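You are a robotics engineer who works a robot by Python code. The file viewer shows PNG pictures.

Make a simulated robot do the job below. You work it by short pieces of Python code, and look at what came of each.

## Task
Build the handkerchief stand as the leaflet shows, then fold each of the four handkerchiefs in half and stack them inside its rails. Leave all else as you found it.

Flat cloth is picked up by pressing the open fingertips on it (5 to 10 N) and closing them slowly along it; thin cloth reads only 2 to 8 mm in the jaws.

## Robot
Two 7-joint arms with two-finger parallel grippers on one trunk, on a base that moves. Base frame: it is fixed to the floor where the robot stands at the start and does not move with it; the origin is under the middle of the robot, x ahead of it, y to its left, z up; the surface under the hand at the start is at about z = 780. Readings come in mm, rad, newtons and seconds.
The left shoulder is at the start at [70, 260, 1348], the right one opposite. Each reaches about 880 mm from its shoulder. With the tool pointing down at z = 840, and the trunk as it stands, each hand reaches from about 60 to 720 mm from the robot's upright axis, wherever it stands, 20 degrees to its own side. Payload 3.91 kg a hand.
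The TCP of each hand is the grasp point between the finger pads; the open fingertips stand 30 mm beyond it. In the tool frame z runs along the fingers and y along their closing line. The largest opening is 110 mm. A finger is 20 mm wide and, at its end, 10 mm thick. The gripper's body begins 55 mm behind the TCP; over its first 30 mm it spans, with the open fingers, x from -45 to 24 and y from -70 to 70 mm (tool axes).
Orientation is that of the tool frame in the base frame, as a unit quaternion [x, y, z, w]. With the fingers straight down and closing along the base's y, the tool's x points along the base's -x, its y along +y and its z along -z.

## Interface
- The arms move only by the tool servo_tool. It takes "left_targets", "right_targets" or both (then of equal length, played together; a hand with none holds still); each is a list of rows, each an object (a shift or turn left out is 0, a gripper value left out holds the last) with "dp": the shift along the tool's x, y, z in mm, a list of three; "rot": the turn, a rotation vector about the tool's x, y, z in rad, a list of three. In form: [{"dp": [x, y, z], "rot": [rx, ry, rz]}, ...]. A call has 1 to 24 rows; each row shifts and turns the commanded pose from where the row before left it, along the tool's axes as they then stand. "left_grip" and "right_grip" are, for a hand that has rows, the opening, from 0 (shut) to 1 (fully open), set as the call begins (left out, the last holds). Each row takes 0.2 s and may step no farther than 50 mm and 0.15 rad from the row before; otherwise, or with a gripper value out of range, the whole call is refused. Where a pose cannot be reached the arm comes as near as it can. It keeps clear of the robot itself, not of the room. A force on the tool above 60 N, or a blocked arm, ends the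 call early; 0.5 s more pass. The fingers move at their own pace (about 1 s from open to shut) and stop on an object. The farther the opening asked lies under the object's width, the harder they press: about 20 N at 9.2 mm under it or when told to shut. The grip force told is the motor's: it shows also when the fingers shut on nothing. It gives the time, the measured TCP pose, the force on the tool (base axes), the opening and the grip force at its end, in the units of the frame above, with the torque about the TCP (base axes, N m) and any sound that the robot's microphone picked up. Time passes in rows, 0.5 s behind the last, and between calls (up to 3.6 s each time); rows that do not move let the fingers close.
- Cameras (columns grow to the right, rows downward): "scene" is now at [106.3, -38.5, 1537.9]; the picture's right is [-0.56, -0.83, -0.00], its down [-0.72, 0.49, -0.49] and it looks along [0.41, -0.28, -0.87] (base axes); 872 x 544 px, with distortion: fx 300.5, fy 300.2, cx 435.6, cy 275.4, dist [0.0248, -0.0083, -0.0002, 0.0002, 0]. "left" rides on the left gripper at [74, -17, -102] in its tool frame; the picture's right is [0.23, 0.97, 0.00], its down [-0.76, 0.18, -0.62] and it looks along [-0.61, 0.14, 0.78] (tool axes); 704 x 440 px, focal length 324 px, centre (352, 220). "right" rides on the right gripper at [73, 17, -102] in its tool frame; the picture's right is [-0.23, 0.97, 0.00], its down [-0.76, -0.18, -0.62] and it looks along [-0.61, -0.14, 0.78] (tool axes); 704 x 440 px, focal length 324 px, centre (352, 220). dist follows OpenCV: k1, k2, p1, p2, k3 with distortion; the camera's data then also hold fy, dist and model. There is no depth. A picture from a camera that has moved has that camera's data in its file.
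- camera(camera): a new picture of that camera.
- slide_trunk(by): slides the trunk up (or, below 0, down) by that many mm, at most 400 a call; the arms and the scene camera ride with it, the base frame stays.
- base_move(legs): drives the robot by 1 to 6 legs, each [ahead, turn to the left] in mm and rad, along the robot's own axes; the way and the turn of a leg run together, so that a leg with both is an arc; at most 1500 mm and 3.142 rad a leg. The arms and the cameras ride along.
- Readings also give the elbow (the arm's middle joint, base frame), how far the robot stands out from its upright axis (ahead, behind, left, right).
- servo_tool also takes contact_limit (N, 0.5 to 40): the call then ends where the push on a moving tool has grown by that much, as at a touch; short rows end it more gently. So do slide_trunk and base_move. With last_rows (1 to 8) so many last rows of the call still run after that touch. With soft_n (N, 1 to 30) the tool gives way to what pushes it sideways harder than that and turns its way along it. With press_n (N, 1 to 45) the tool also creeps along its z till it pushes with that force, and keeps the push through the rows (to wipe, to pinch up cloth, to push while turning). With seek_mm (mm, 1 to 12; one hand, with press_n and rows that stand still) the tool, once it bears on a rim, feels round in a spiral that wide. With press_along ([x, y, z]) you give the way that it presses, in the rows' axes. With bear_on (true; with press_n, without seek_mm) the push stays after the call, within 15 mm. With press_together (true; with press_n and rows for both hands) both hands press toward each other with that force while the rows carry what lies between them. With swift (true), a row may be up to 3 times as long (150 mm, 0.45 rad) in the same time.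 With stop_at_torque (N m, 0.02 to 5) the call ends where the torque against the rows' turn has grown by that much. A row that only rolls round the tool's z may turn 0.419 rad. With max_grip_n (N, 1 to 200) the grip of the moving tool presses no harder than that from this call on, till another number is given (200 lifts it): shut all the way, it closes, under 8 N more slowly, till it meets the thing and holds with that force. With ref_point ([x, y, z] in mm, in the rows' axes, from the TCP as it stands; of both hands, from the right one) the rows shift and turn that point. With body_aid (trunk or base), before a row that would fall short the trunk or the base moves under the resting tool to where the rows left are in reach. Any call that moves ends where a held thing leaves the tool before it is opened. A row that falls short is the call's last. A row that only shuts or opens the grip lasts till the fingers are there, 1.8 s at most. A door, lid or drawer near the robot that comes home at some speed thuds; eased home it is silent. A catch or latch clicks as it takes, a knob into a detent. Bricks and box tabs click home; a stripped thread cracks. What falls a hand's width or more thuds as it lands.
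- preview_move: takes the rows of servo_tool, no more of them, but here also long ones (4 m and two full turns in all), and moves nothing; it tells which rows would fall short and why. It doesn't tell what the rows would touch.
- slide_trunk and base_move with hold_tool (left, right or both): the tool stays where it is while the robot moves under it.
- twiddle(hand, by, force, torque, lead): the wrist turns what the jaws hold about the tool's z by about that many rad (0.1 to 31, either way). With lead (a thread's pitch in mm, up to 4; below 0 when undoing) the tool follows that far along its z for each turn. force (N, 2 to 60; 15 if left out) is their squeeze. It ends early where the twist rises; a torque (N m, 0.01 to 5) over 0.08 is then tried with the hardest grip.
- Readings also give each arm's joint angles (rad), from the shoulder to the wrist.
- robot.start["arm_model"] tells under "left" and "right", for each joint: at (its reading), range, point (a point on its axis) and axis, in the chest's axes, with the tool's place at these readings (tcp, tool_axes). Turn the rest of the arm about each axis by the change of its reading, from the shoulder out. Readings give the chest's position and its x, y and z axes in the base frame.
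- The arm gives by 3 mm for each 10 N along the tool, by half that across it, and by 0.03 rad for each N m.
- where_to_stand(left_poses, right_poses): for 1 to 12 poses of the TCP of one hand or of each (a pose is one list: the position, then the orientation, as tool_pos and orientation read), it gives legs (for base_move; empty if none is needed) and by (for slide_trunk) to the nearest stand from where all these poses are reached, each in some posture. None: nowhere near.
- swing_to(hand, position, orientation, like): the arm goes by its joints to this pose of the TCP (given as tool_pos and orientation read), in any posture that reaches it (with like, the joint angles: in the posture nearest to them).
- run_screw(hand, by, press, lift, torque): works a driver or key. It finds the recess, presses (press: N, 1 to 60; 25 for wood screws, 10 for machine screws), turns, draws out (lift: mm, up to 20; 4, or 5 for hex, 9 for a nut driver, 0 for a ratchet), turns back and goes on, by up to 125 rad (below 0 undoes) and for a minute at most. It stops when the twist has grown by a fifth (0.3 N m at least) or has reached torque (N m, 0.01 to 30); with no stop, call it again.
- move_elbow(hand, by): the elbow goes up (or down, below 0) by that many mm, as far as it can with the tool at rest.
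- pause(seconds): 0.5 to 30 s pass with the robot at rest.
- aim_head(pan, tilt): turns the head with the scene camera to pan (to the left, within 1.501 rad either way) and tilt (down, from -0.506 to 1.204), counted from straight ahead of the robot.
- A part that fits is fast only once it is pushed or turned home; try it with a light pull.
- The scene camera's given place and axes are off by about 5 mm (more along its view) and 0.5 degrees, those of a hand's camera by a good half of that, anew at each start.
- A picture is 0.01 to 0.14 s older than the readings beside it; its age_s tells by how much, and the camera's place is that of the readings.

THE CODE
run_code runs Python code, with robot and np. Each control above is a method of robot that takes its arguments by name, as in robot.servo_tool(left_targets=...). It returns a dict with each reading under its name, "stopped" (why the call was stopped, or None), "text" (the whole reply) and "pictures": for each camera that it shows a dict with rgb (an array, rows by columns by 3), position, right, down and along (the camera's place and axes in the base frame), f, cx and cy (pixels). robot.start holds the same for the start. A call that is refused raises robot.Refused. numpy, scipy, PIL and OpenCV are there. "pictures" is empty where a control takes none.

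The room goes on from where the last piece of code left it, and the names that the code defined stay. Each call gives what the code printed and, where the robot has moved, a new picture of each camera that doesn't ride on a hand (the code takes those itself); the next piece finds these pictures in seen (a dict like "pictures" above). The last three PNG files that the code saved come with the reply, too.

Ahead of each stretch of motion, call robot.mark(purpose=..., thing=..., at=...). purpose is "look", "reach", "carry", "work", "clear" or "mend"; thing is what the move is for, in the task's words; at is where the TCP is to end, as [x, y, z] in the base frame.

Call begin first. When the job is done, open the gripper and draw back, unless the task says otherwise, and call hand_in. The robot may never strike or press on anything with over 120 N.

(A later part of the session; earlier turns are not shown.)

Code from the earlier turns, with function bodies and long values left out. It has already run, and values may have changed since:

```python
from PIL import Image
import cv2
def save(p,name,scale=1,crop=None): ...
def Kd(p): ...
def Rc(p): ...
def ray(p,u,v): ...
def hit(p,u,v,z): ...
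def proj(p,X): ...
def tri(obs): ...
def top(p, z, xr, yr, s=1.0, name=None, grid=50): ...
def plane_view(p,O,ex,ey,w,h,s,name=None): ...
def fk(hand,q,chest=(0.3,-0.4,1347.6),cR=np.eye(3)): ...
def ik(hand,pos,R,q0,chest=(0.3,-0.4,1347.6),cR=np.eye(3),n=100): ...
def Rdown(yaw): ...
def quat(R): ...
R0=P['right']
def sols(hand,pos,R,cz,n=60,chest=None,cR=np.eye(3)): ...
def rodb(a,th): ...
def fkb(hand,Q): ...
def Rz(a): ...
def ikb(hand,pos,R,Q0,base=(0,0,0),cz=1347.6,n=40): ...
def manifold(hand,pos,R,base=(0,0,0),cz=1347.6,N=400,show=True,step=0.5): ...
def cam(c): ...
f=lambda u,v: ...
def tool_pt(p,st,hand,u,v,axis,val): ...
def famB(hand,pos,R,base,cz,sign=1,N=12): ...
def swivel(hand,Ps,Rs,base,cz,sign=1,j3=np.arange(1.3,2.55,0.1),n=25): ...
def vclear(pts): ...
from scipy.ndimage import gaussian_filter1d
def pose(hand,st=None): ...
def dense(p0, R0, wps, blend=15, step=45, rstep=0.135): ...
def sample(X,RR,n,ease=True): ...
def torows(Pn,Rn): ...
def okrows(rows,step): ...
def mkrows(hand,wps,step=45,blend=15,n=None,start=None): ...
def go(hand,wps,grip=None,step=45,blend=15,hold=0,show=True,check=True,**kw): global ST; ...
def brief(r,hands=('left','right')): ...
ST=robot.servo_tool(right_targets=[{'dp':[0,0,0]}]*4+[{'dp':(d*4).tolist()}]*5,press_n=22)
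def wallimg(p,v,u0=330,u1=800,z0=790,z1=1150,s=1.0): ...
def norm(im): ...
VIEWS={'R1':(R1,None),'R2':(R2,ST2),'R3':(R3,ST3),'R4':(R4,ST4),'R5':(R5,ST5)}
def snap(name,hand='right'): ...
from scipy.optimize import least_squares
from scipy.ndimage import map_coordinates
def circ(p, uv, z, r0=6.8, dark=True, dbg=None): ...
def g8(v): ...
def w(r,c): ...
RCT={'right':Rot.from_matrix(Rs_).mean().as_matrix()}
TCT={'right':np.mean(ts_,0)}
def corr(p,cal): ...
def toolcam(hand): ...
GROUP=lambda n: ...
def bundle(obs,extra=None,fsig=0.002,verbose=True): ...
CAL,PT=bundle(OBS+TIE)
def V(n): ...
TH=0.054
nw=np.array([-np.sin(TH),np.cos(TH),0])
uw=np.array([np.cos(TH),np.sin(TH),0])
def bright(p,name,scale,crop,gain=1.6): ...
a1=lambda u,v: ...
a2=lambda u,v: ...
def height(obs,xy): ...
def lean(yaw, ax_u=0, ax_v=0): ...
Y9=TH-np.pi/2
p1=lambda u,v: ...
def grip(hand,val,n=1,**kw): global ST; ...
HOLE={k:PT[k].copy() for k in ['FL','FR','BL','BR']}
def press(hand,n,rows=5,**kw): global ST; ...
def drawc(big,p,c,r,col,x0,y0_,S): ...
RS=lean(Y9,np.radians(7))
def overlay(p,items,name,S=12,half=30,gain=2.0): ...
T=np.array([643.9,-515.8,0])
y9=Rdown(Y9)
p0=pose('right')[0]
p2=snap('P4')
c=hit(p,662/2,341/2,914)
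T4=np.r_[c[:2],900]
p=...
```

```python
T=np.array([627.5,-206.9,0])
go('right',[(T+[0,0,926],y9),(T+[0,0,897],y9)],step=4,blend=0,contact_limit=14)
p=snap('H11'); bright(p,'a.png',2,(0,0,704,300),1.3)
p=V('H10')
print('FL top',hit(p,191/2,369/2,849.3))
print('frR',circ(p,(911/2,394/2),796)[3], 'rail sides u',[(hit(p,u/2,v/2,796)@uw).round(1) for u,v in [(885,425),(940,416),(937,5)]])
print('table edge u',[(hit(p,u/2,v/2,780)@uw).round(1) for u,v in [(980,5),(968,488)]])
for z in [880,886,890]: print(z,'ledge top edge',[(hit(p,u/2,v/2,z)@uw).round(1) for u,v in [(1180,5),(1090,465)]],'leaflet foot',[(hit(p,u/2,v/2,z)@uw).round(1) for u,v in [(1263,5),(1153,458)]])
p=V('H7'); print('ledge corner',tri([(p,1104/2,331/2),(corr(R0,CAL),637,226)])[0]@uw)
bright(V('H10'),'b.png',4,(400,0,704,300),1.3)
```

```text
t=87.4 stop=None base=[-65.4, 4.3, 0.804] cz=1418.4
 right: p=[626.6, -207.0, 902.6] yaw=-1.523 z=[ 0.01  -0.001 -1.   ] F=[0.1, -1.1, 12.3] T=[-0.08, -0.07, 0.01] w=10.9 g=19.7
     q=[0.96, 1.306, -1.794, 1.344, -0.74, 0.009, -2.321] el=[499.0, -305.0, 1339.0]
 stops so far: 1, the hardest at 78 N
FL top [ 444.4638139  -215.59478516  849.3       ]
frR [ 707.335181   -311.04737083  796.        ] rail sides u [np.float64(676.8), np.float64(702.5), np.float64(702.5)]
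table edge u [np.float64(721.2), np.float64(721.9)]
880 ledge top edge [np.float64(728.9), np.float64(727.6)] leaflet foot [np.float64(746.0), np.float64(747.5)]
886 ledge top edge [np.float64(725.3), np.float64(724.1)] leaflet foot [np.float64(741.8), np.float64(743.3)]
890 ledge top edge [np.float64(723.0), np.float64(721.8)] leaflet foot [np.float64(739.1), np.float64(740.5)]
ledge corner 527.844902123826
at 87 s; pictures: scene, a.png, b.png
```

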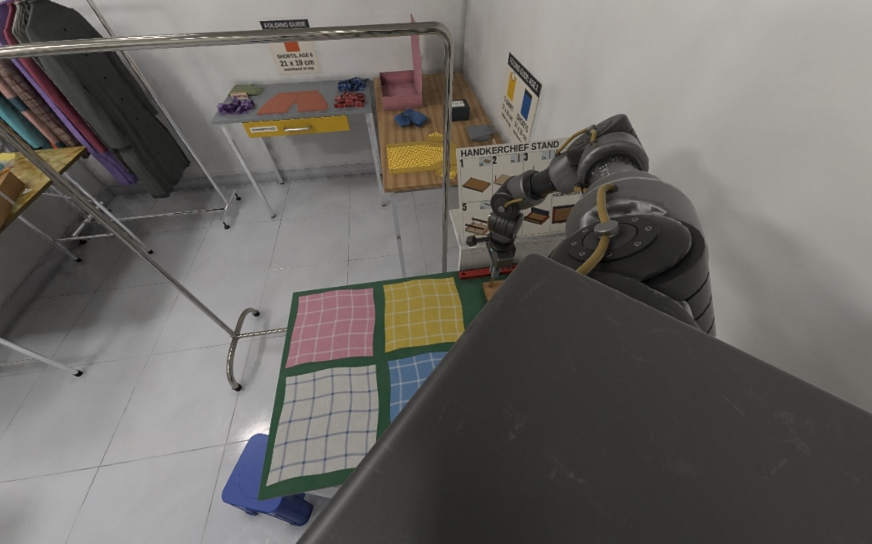

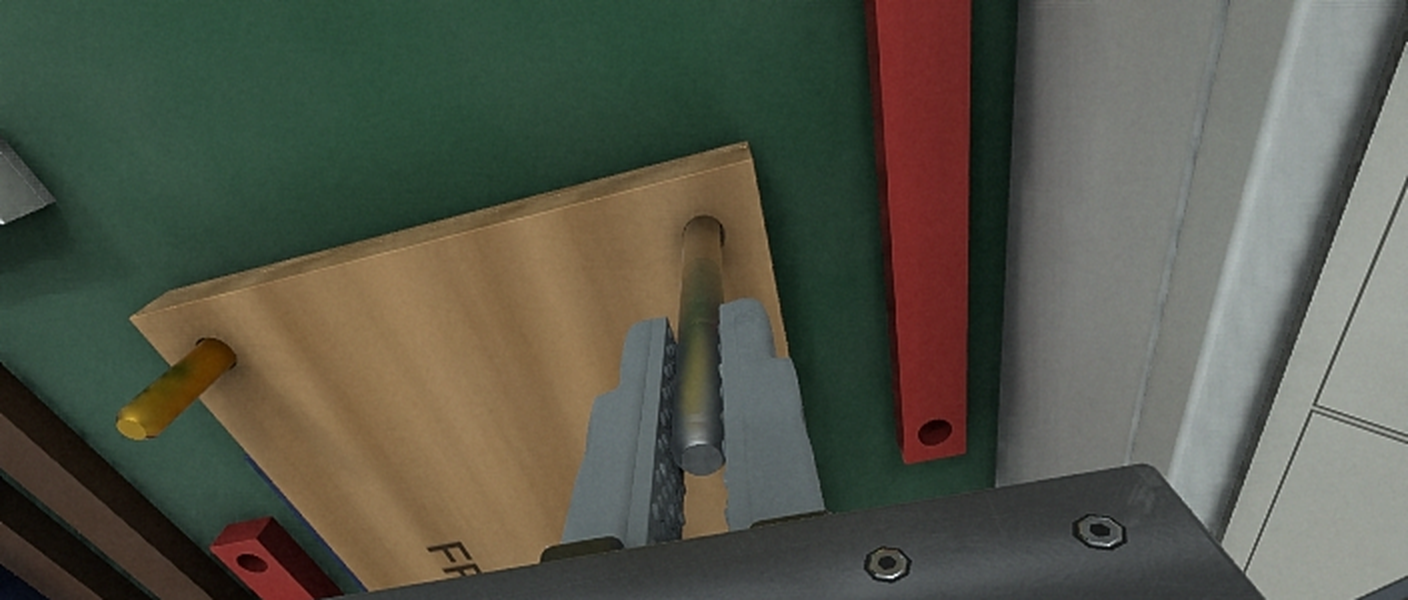

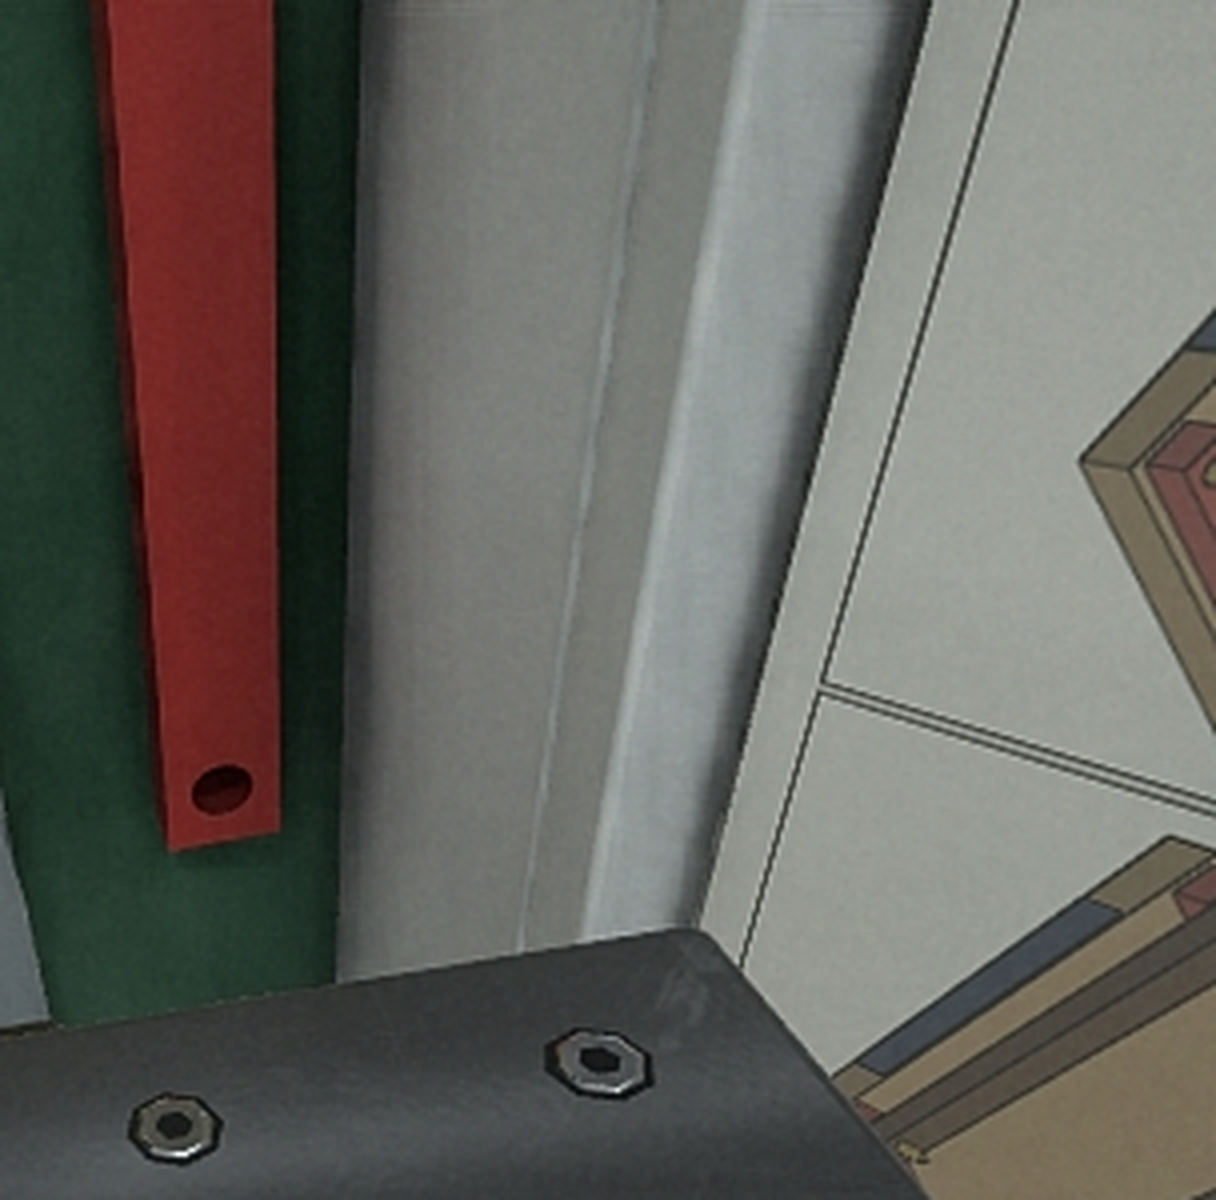

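```python
tc=corr(toolcam('right'),CAL)
def tpt(u,v,axis,val):
    d=ray(tc,u,v); o=tc['position']; return (o+d*(val-o[axis])/d[axis]).round(1)
print('step inner',tpt(1025/2,305/2,0,10),'step outer',tpt(1058/2,305/2,0,10),'carrier',tpt(1210/2,448/2,0,12),tpt(1262/2,510/2,0,12))
print('housing corners',tpt(1150/2,463/2,2,-55),tpt(260/2,610/2,2,-55),tpt(1270/2,603/2,0,23),tpt(165/2,750/2,0,23))
p=V('H9'); im=np.clip(p['rgb'].astype(float)*1.6,0,255).astype(np.uint8)
big=cv2.resize(im[130:280,320:420],None,fx=8,fy=8,interpolation=cv2.INTER_CUBIC)
for z in [804,830,860,890]: drawc(big,p,[643.8,-516,z],6,(0,255,0),320,130,8)
Image.fromarray(big).save('a.png')
robot.mark(purpose="clear",thing="second steel pin",at=[630,-250,905])
grip('right',0.3)
```

```text
step inner [10.  64.7  2.4] step outer [10.  69.6  0.1] carrier [ 12.   69.8 -44.3] [ 12.   69.  -55.4]
housing corners [ 22.2  55.4 -55. ] [ 22.3 -55.3 -55. ] [ 23.   55.1 -74.2] [ 23.  -54.9 -74.1]
t=89.0 stop=None base=[-65.4, 4.3, 0.804] cz=1418.2
 right: p=[627.6, -206.8, 902.5] yaw=-1.523 z=[ 0.    -0.003 -1.   ] F=[-0.1, -0.1, 0.4] T=[0.0, 0.0, 0.0] w=33.0 g=0.2
     q=[0.965, 1.306, -1.792, 1.347, -0.75, 0.01, -2.321] el=[499.0, -305.0, 1340.0]
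 left_mean force: [0.07, 0.33, 0.04]
 right_mean force: [-0.08, 0.11, 0.49]
 stops so far: 1, the hardest at 78 N
at 89 s; pictures: scene, a.png
```

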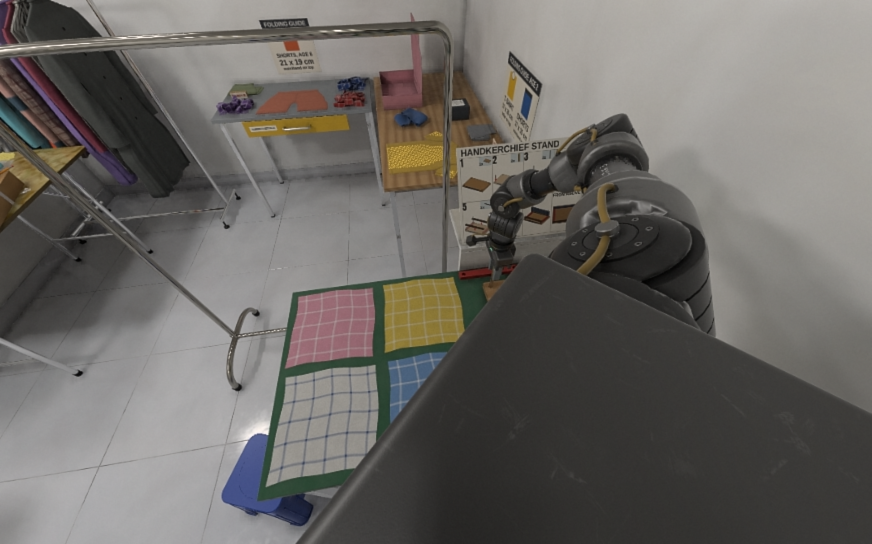

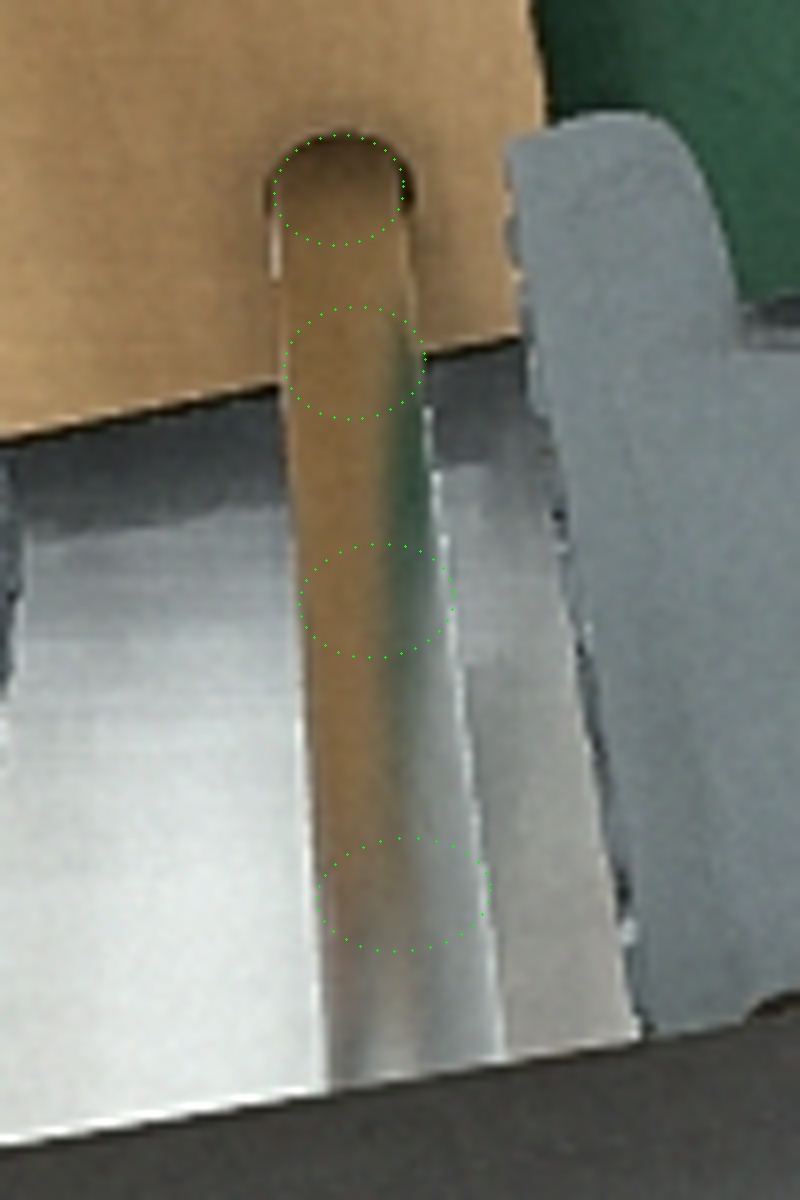

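```python
def W(u,v,z): return uw*u+nw*v+np.array([0,0,z])
def UV(X): return np.array([X@uw,X@nw,X[2]])
print('holes uv',{k:UV(v).round(1) for k,v in HOLE.items()},UV(PT['frR']),UV(PT['frL']))
RF=lean(Y9,0,np.radians(10))
TF=W(681,-294,787.3)-30*RF[:,2]
robot.mark(purpose="reach",thing="far red rail",at=TF.tolist())
p0=pose('right')[0]
go('right',[(p0-nw*38,y9),(W(640,-296,900),lean(Y9,0,0.06)),(TF+[0,0,60],RF),(TF+[0,0,24],RF)],step=30,blend=8,grip=0.436,hold=1)
p=snap('P5'); save(p,'r.png',2)
print(UV(pose('right')[0]),UV(TF))
```

```text
holes uv {'FL': array([ 431.8, -240.1,  804.1]), 'FR': array([ 431.5, -550.1,  804.1]), 'BL': array([ 615. , -240.4,  804.1]), 'BR': array([ 615.5, -550.1,  804.1])} [ 689.10645857 -349.04625959  796.13096151] [ 688.88898825 -165.16800128  796.13096151]
t=90.5 stop=None base=[-65.4, 4.3, 0.804] cz=1418.2
 right: p=[690.5, -257.8, 835.0] yaw=-1.511 z=[ 0.173  0.009 -0.985] F=[0.1, 0.1, -0.1] T=[-0.04, 0.03, 0.01] w=48.1 g=0.0
     q=[0.747, 1.154, -1.81, 0.918, -0.41, 0.145, -2.412] el=[493.0, -277.0, 1281.0]
 stops so far: 1, the hardest at 78 N
[ 675.57906033 -294.69310009  835.        ] [ 675.79055467 -294.          816.84423259]
at 91 s; pictures: scene, r.png
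```

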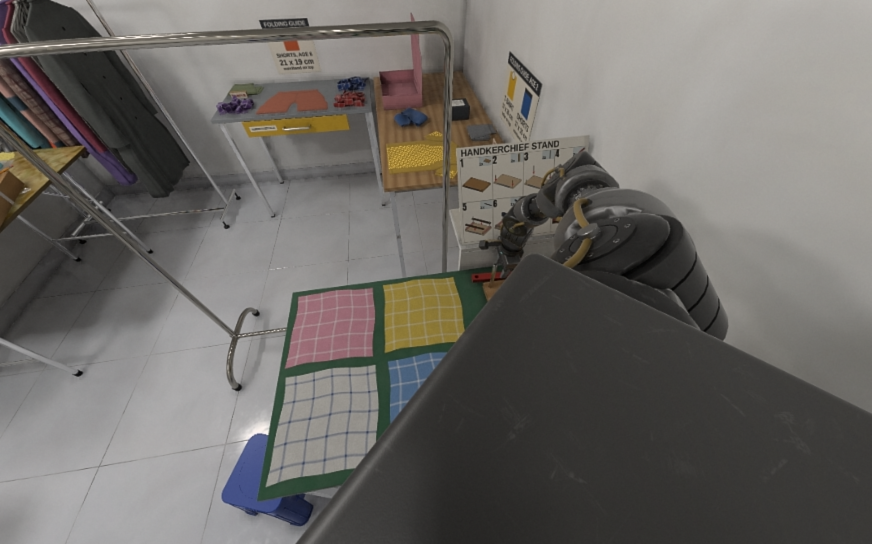

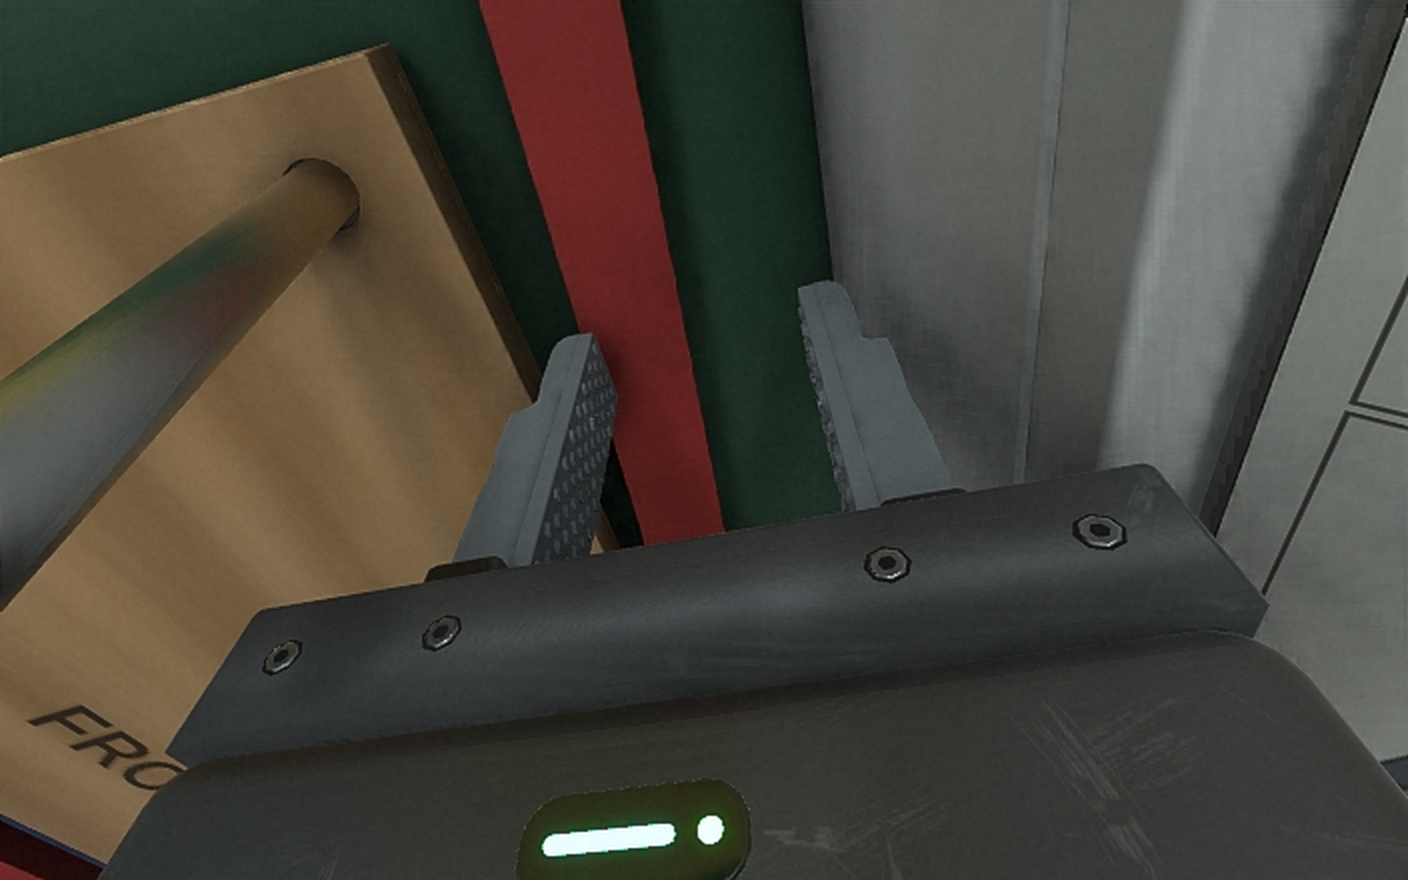

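```python
p=V('P5'); print(UV(p['position']))
print('near edge',[UV(hit(p,u/2,v/2,796)).round(1) for u,v in [(481,3),(578,330),(644,545)]])
print('far edge',[UV(hit(p,u/2,v/2,796)).round(1) for u,v in [(622,3),(686,350),(724,528)]])
print('table edge',[UV(hit(p,u/2,v/2,780)).round(1) for u,v in [(803,3),(832,278)]])
print('BL',UV(hit(p,321/2,195/2,804)).round(1),'board corner',UV(hit(p,368/2,50/2,804)).round(1))
print('far tip',UV(hit(p,799/2,289/2,809.7)).round(1),'near tip',UV(hit(p,594/2,334/2,801.3)).round(1))
p=V('H11'); print('H11',[UV(hit(p,u/2,v/2,796)).round(1) for u,v in [(904,464),(966,453),(971,3),(877,3)]])
```

```text
[ 673.78991243 -217.32465722  945.3769015 ]
near edge [array([ 657.2, -218.3,  796. ]), array([ 651.6, -286.3,  796. ]), array([ 645.8, -363.9,  796. ])]
far edge [array([ 682.5, -224.5,  796. ]), array([ 676. , -300.3,  796. ]), array([ 672. , -366.8,  796. ])]
table edge [array([ 722. , -234.5,  780. ]), array([ 721.3, -300.4,  780. ])]
BL [ 615.6 -240.   804. ] board corner [ 636.4 -220.1  804. ]
far tip [ 704.8 -285.8  809.7] near tip [ 655.6 -286.   801.3]
H11 [array([ 676.1, -363.5,  796. ]), array([ 702.6, -363.7,  796. ]), array([ 702.5, -196.8,  796. ]), array([ 677.1, -190.6,  796. ])]
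at 91 s; pictures: none, as the robot has not moved
```

```python
Sn=cam('scene')
bright(Sn,'a.png',10,(440,235,540,315),1.3)
top(Sn,796,(560,760),(-330,-60),5,'t.png')
print(ST['text'])
```

```text
time_s: 90.5
left_tool_pos: [-200.7, 478.3, 1016.6]
left_orientation: [0.357, 0.934, 0.001, -0.001]
left_ft_force: [0.3, 0.2, 0.0]
left_wrist_torque: [-0.01, 0.04, 0.0]
left_width: 110.0
left_grip_force: 0.0
left_joint angles: [1.361, 1.379, -2.039, 2.37, -1.093, -0.497, 0.916]
left_elbow: [-401.0, 553.0, 1384.0]
right_tool_pos: [690.5, -257.8, 835.0]
right_orientation: [0.683, 0.725, 0.063, 0.06]
right_ft_force: [0.1, 0.1, -0.1]
right_wrist_torque: [-0.04, 0.03, 0.01]
right_width: 48.1
right_grip_force: 0.0
right_joint angles: [0.747, 1.154, -1.81, 0.918, -0.41, 0.145, -2.412]
right_elbow: [493.0, -277.0, 1281.0]
right joints allow a turn about the tool's z of: [6.283, -0.873]
trunk travel left (down, up): [-928.0, 12.0]
robot x, y, heading: [-65.4, 4.3, 0.804]
stands out: [410.0, 280.0, 700.0, 770.0]
chest position: [-64.1, 0.1, 1418.2]
chest axes: [[0.6939, 0.7201, -0.0002], [-0.7201, 0.6939, 0.0001], [0.0002, 0.0001, 1.0]]
head pan, tilt: [-0.901, 0.899]
stops so far: 1, the hardest at 78 N
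at 91 s; pictures: a.png, t.png
```

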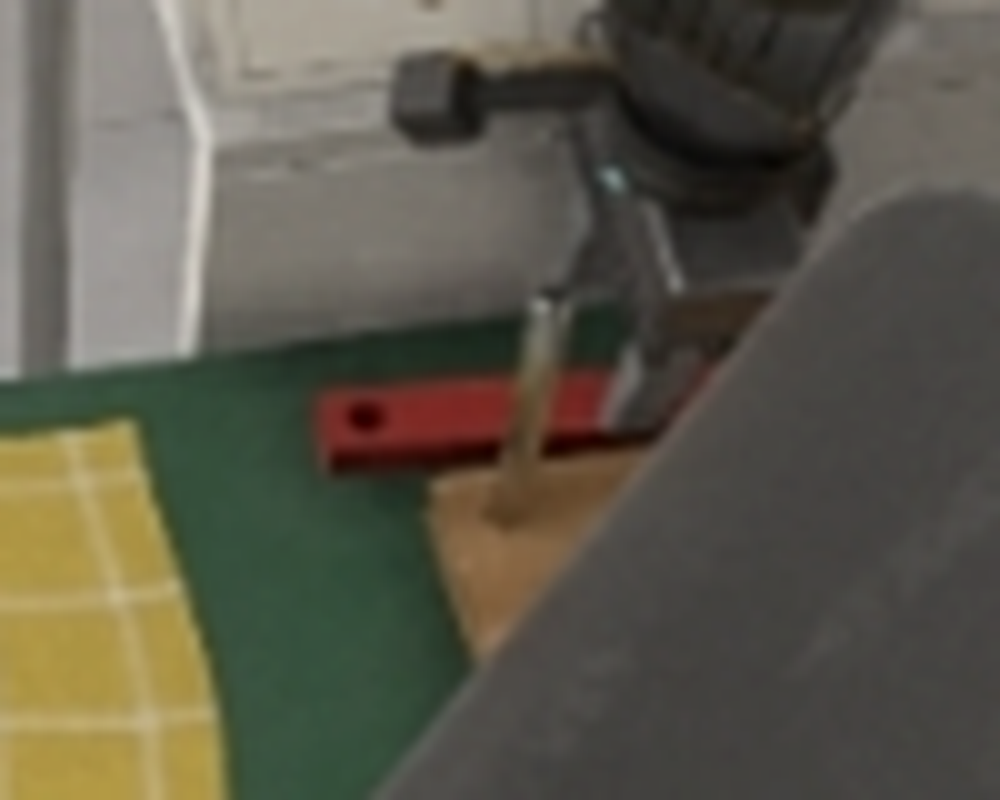

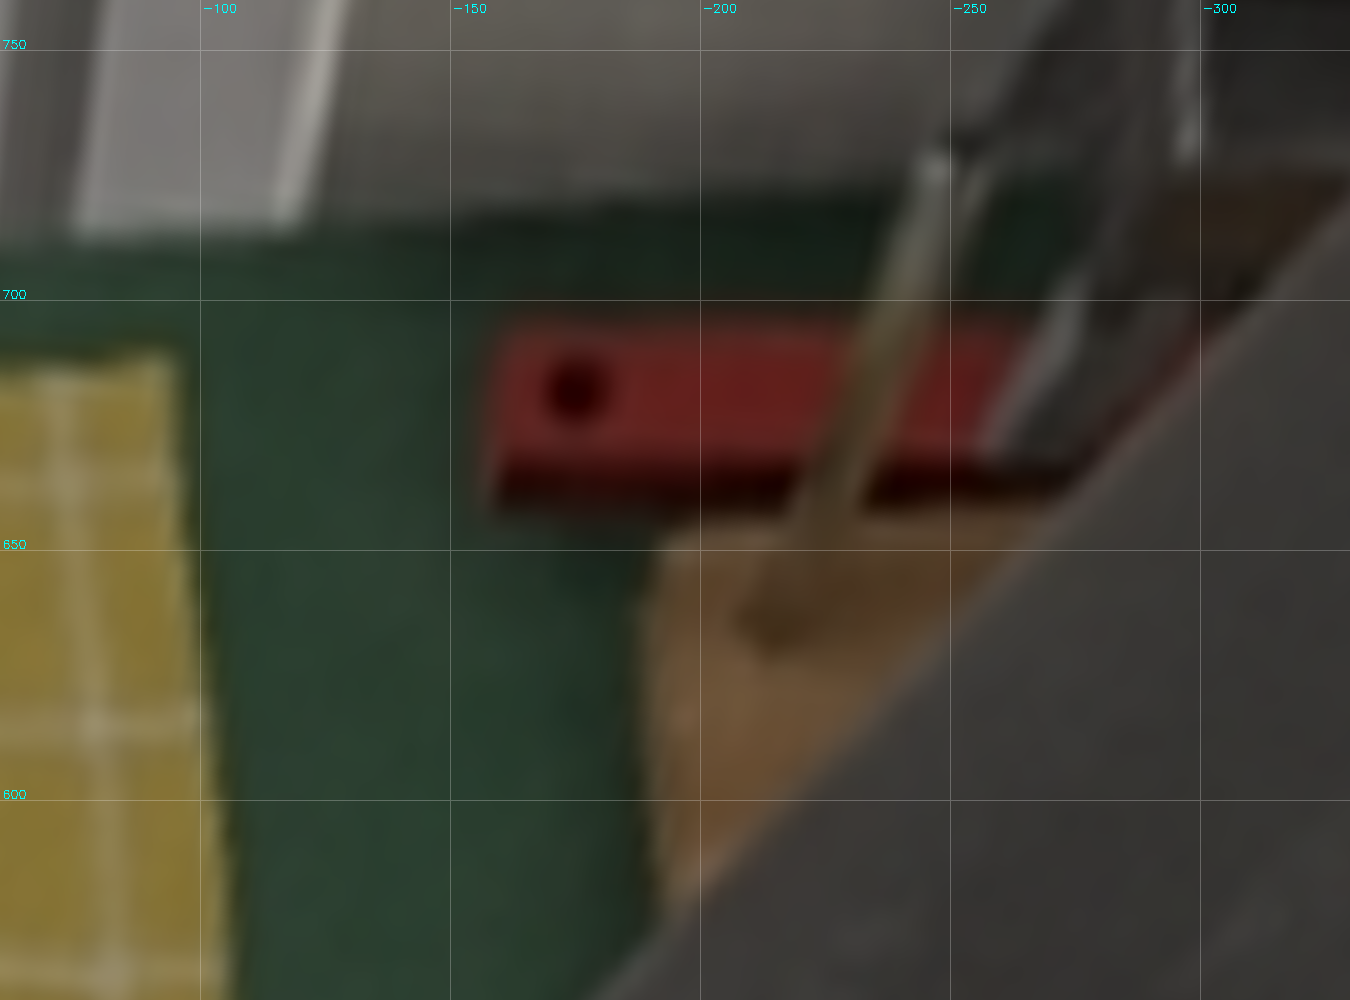

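```python
TF=W(664,-305,814.5)
robot.mark(purpose="mend",thing="far red rail, which has shifted",at=TF.tolist())
go('right',[(TF+[0,0,42],y9)],step=14,grip=0.29,hold=1)
p=snap('P6'); save(p,'r.png',2); print(UV(pose('right')[0]))
```

```text
t=91.6 stop=None base=[-65.4, 4.3, 0.804] cz=1418.2
 right: p=[679.3, -268.6, 856.5] yaw=-1.523 z=[ 0.003  0.003 -1.   ] F=[-0.1, 0.3, 0.1] T=[-0.05, -0.01, 0.0] w=31.9 g=0.1
     q=[0.836, 1.148, -1.857, 0.836, -0.602, 0.337, -2.471] el=[501.0, -268.0, 1290.0]
 stops so far: 1, the hardest at 78 N
[ 663.81246936 -304.8728514   856.5       ]
at 92 s; pictures: scene, r.png
```

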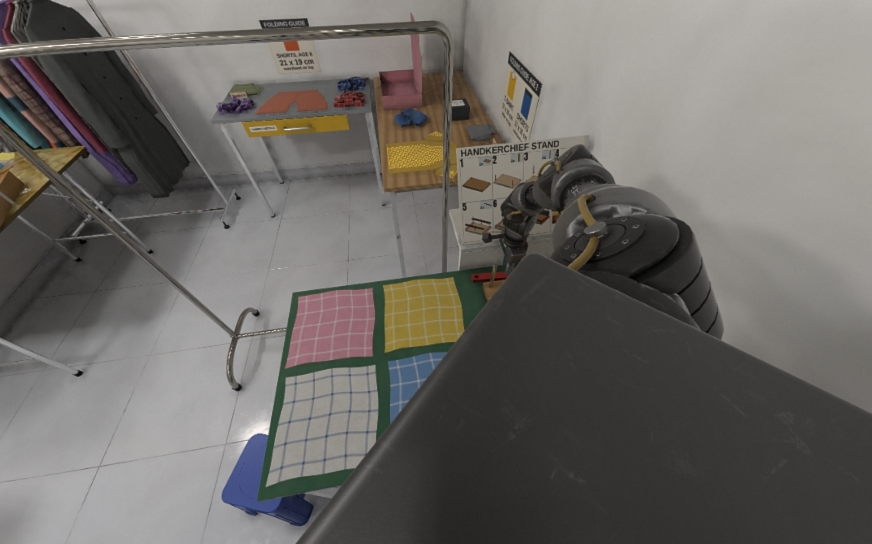

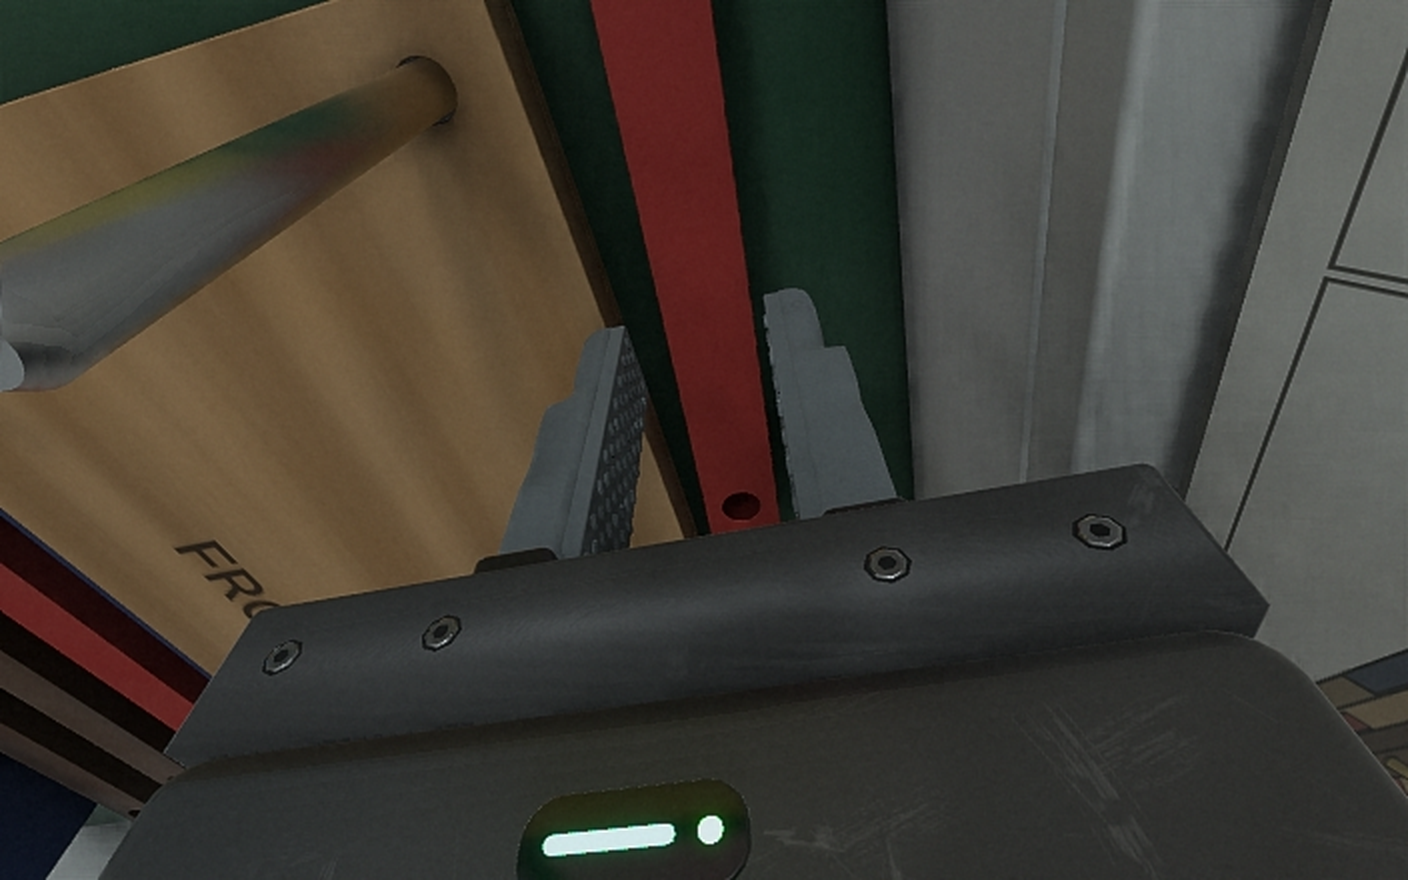

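```python
p=V('P6'); q,rad,rms,c=circ(p,(741/2,505/2),796); hR=UV(c); print(hR,rad,rms)
print('near edge',[UV(hit(p,u/2,v/2,796)).round(1) for u,v in [(591,3),(657,300),(709,530)]])
print('far edge',[UV(hit(p,u/2,v/2,796)).round(1) for u,v in [(711,3),(748,290),(779,520)]])
print('board edge',[UV(hit(p,u/2,v/2,804)).round(1) for u,v in [(486,3),(598,305),(688,535)]])
print('BL',UV(hit(p,424/2,91/2,804)).round(1),'BL top edge',UV(hit(p,24/2,370/2,917)).round(1))
robot.mark(purpose="reach",thing="far red rail",at=TF.tolist())
go('right',[(TF,y9)],step=5,contact_limit=5); print(UV(pose('right')[0]))
p=snap('P7'); save(p,'r.png',2)
```

```text
[ 657.38206053 -390.25509458  796.        ] 6.898341731777038 0.11622242188048415
near edge [array([ 656. , -233.9,  796. ]), array([ 650.4, -304.8,  796. ]), array([ 643.2, -399.1,  796. ])]
far edge [array([ 681.4, -240.1,  796. ]), array([ 676.1, -308. ,  796. ]), array([ 669.5, -400.2,  796. ])]
board edge [array([ 636.1, -228.5,  804. ]), array([ 635.8, -298.8,  804. ]), array([ 637.1, -391.7,  804. ])]
BL [ 615.6 -240.3  804. ] BL top edge [ 617.3 -243.2  917. ]
t=93.9 stop=None base=[-65.4, 4.3, 0.804] cz=1418.2
 right: p=[679.3, -267.7, 814.3] yaw=-1.514 z=[-0.004 -0.002 -1.   ] F=[-0.3, 0.0, 0.4] T=[-0.01, -0.03, 0.0] w=31.9 g=0.1
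     q=[0.733, 0.986, -1.888, 0.559, -0.525, 0.478, -2.459] el=[490.0, -230.0, 1238.0]
 stops so far: 1, the hardest at 78 N
[ 663.86104574 -303.97416329  814.3       ]
at 94 s; pictures: scene, r.png
```

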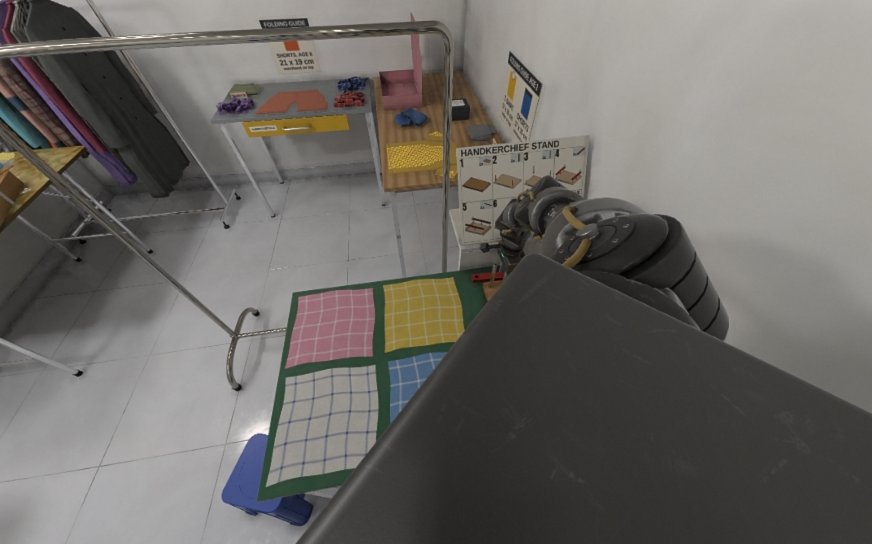

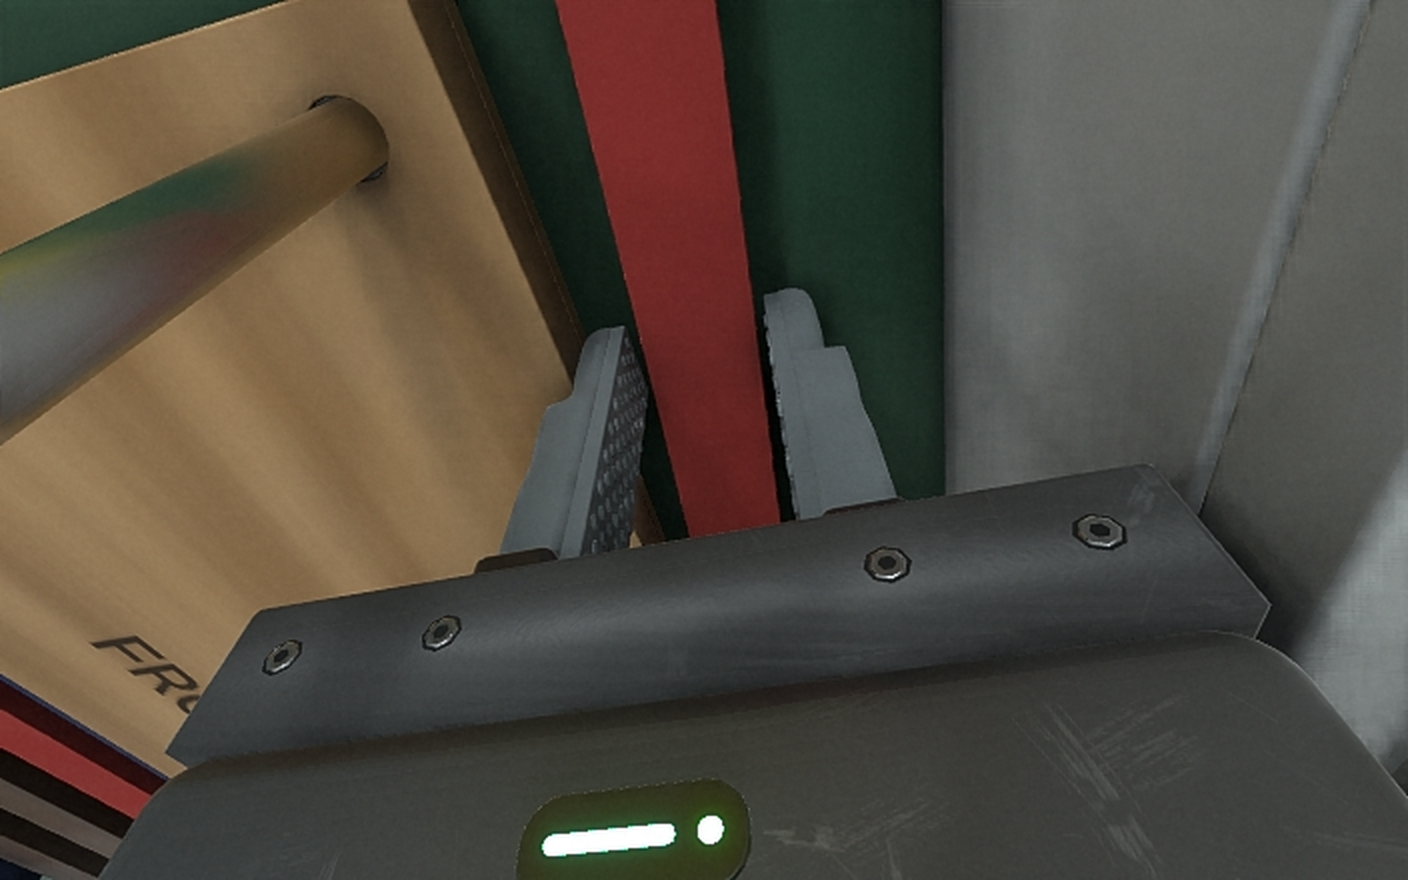

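```python
grip('right',0.0); GP=pose('right'); snap('G5')
DF=np.hypot(*(UV(GP[0])[:2]-hR[:2])); print('far hole',DF)
robot.mark(purpose="carry",thing="red rail onto the left pins",at=W(518,-240,838).tolist())
y18=Rdown(TH-np.pi)
tgt=W(431.6+DF,-240,960)
go('right',[(GP[0]+[0,0,70],y9),(GP[0]+[-6,0,165],y9),(W(590,-275,982),Rdown(TH-np.pi*0.72)),(tgt+[0,0,14],y18),(tgt,y18)],step=40,blend=12,hold=1)
p=snap('H12'); save(p,'r.png',2); print(UV(pose('right')[0]))
```

```text
t=95.1 stop=None base=[-65.4, 4.3, 0.804] cz=1418.2
 right: p=[679.4, -267.8, 814.2] yaw=-1.514 z=[-0.004 -0.002 -1.   ] F=[-0.7, 0.3, 0.2] T=[-0.1, -0.09, 0.0] w=25.2 g=20.2
     q=[0.733, 0.984, -1.888, 0.557, -0.525, 0.478, -2.459] el=[490.0, -230.0, 1238.0]
 left_mean force: [0.24, 0.16, -0.06]
 right_mean force: [-0.41, 0.1, 0.16]
 stops so far: 1, the hardest at 78 N
far hole 86.42602564857688
t=99.4 stop=None base=[-65.4, 4.3, 0.804] cz=1418.2
 right: p=[530.0, -212.6, 959.5] yaw=-3.086 z=[ 0.002  0.002 -1.   ] F=[0.0, 0.3, -0.1] T=[-0.05, 0.01, 0.01] w=25.2 g=20.1
     q=[0.953, 1.539, -1.747, 1.866, -0.801, -0.227, -0.586] el=[465.0, -369.0, 1389.0]
 stops so far: 1, the hardest at 78 N
[ 517.75262642 -240.89619722  959.5       ]
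at 99 s; pictures: scene, r.png
```

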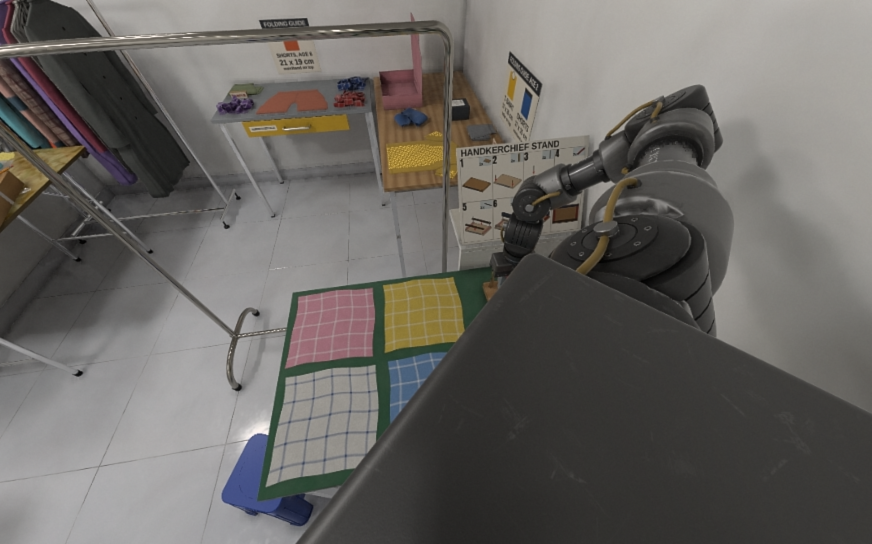

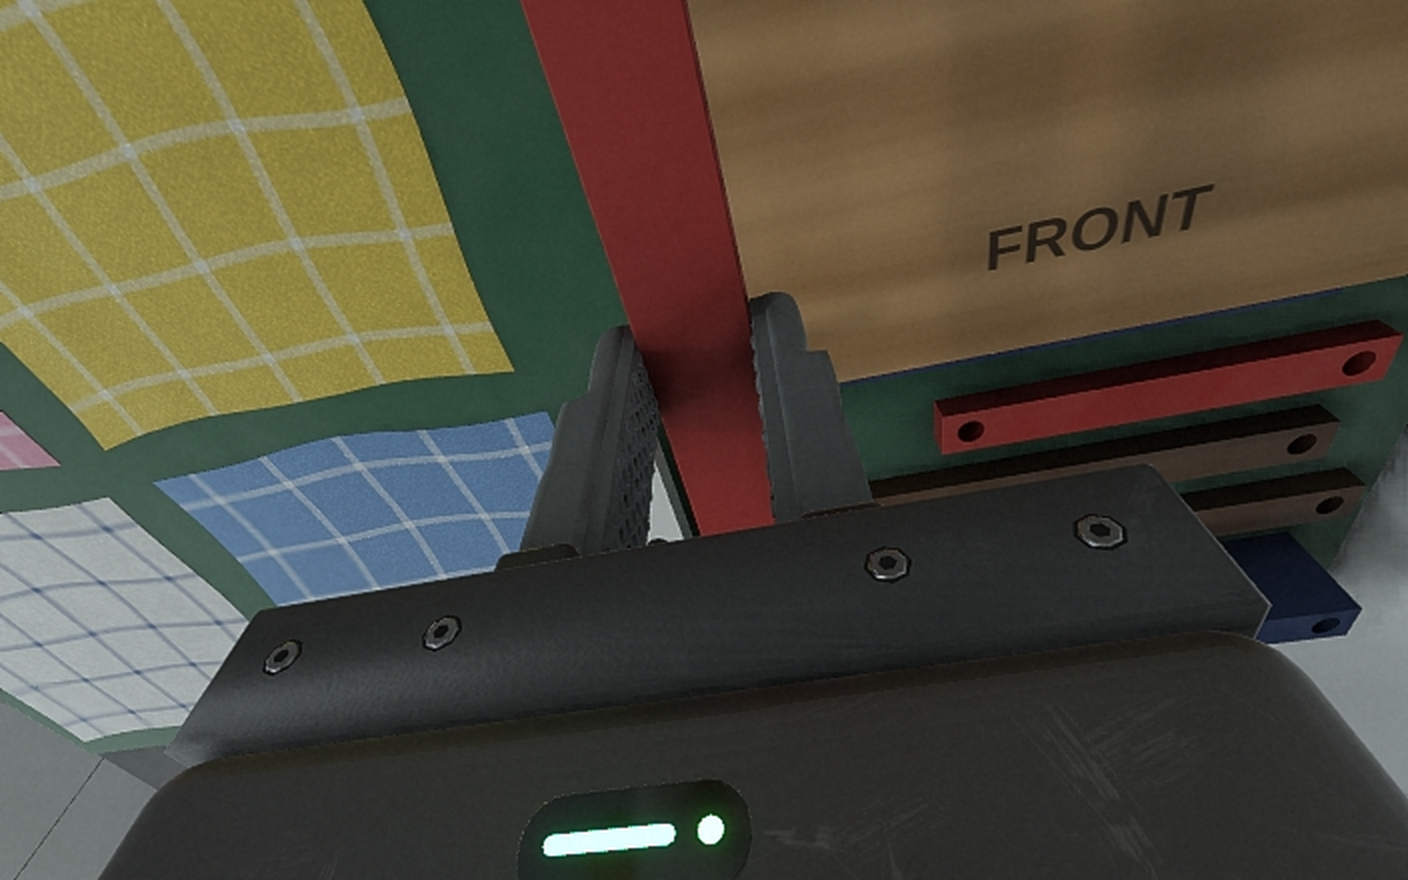

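```python
def inhand(p,ztop,half=13,xs=np.r_[np.arange(-45,-14,3),np.arange(16,66,3)],name=None):
    tc=corr(toolcam('right'),CAL); tc['rgb']=p['rgb']
    rgb=np.asarray(p['rgb']).astype(float); out={}
    for sgn in (-1,1):
        pts=[]
        for x in xs:
            ys=sgn*np.arange(half-3.5,half+3.5,0.05)
            q=proj(tc,np.c_[np.full(len(ys),x),ys,np.full(len(ys),ztop)])-0.5
            if q[:,1].min()<1 or q[:,1].max()>262: continue
            I=np.stack([map_coordinates(rgb[...,k],[q[:,1],q[:,0]],order=1) for k in range(3)],1)
            I=gaussian_filter1d(I,5,axis=0); g=np.linalg.norm(np.gradient(I,axis=0),axis=1); j=g[8:-8].argmax()+8
            pts.append((x,ys[j]))
        pts=np.array(pts); s=least_squares(lambda a:pts[:,1]-a[0]-a[1]*pts[:,0],[sgn*half,0],loss='soft_l1',f_scale=0.1)
        out[sgn]=s.x; print('edge',sgn,s.x.round(4),'mad',np.median(np.abs(s.fun)).round(3),len(pts))
    if name:
        im=plane_view(tc,[75,-25,ztop],[-1,0,0],[0,1,0],140,50,8); 
        for y in (-half,half): cv2.line(im,(0,int((y+25)*8)),(im.shape[1],int((y+25)*8)),(0,255,0),1)
        Image.fromarray(np.clip(im*1.5,0,255).astype(np.uint8)).save(name)
    return out
e=inhand(VIEWS['H12'][0],18.2,name='a.png'); e0=inhand(VIEWS['G5'][0],18.2)
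def tool_exact(p):
    R=Rc(p).T@RCT['right'].T; return np.array(p['position'])-R@TCT['right'],R
print(tool_exact(VIEWS['H12'][0]),pose('right'))
p=V('H12'); print('r1L',circ(p,(970/2,431/2),796)[3],'r1R',circ(p,(1358/2,363/2),796)[3],PT['r1L'],PT['r1R'])
```

```text
edge -1 [-12.9817   0.0064] mad 0.061 28
edge 1 [13.812  -0.0013] mad 0.143 28
edge -1 [-12.8996   0.0068] mad 0.047 28
edge 1 [11.4983  0.036 ] mad 0.289 28
(array([ 529.12141293, -212.62785666,  959.40843795]), array([[ 0.99841602,  0.05623755,  0.00167023],
       [ 0.05623781, -0.9984174 , -0.00010576],
       [ 0.00166164,  0.00019953, -0.9999986 ]])) (array([ 530. , -212.6,  959.5]), array([[ 0.99843123,  0.05595802,  0.00194247],
       [ 0.05595402, -0.99843123,  0.00205439],
       [ 0.00205439, -0.00194247, -0.999996  ]]))
r1L [ 377.42591895 -329.85401612  796.        ] r1R [ 387.06692181 -514.28390862  796.        ] [ 377.89202979 -329.96741081  796.13096151] [ 387.70863265 -514.04049196  796.13096151]
at 99 s; pictures: a.png
```

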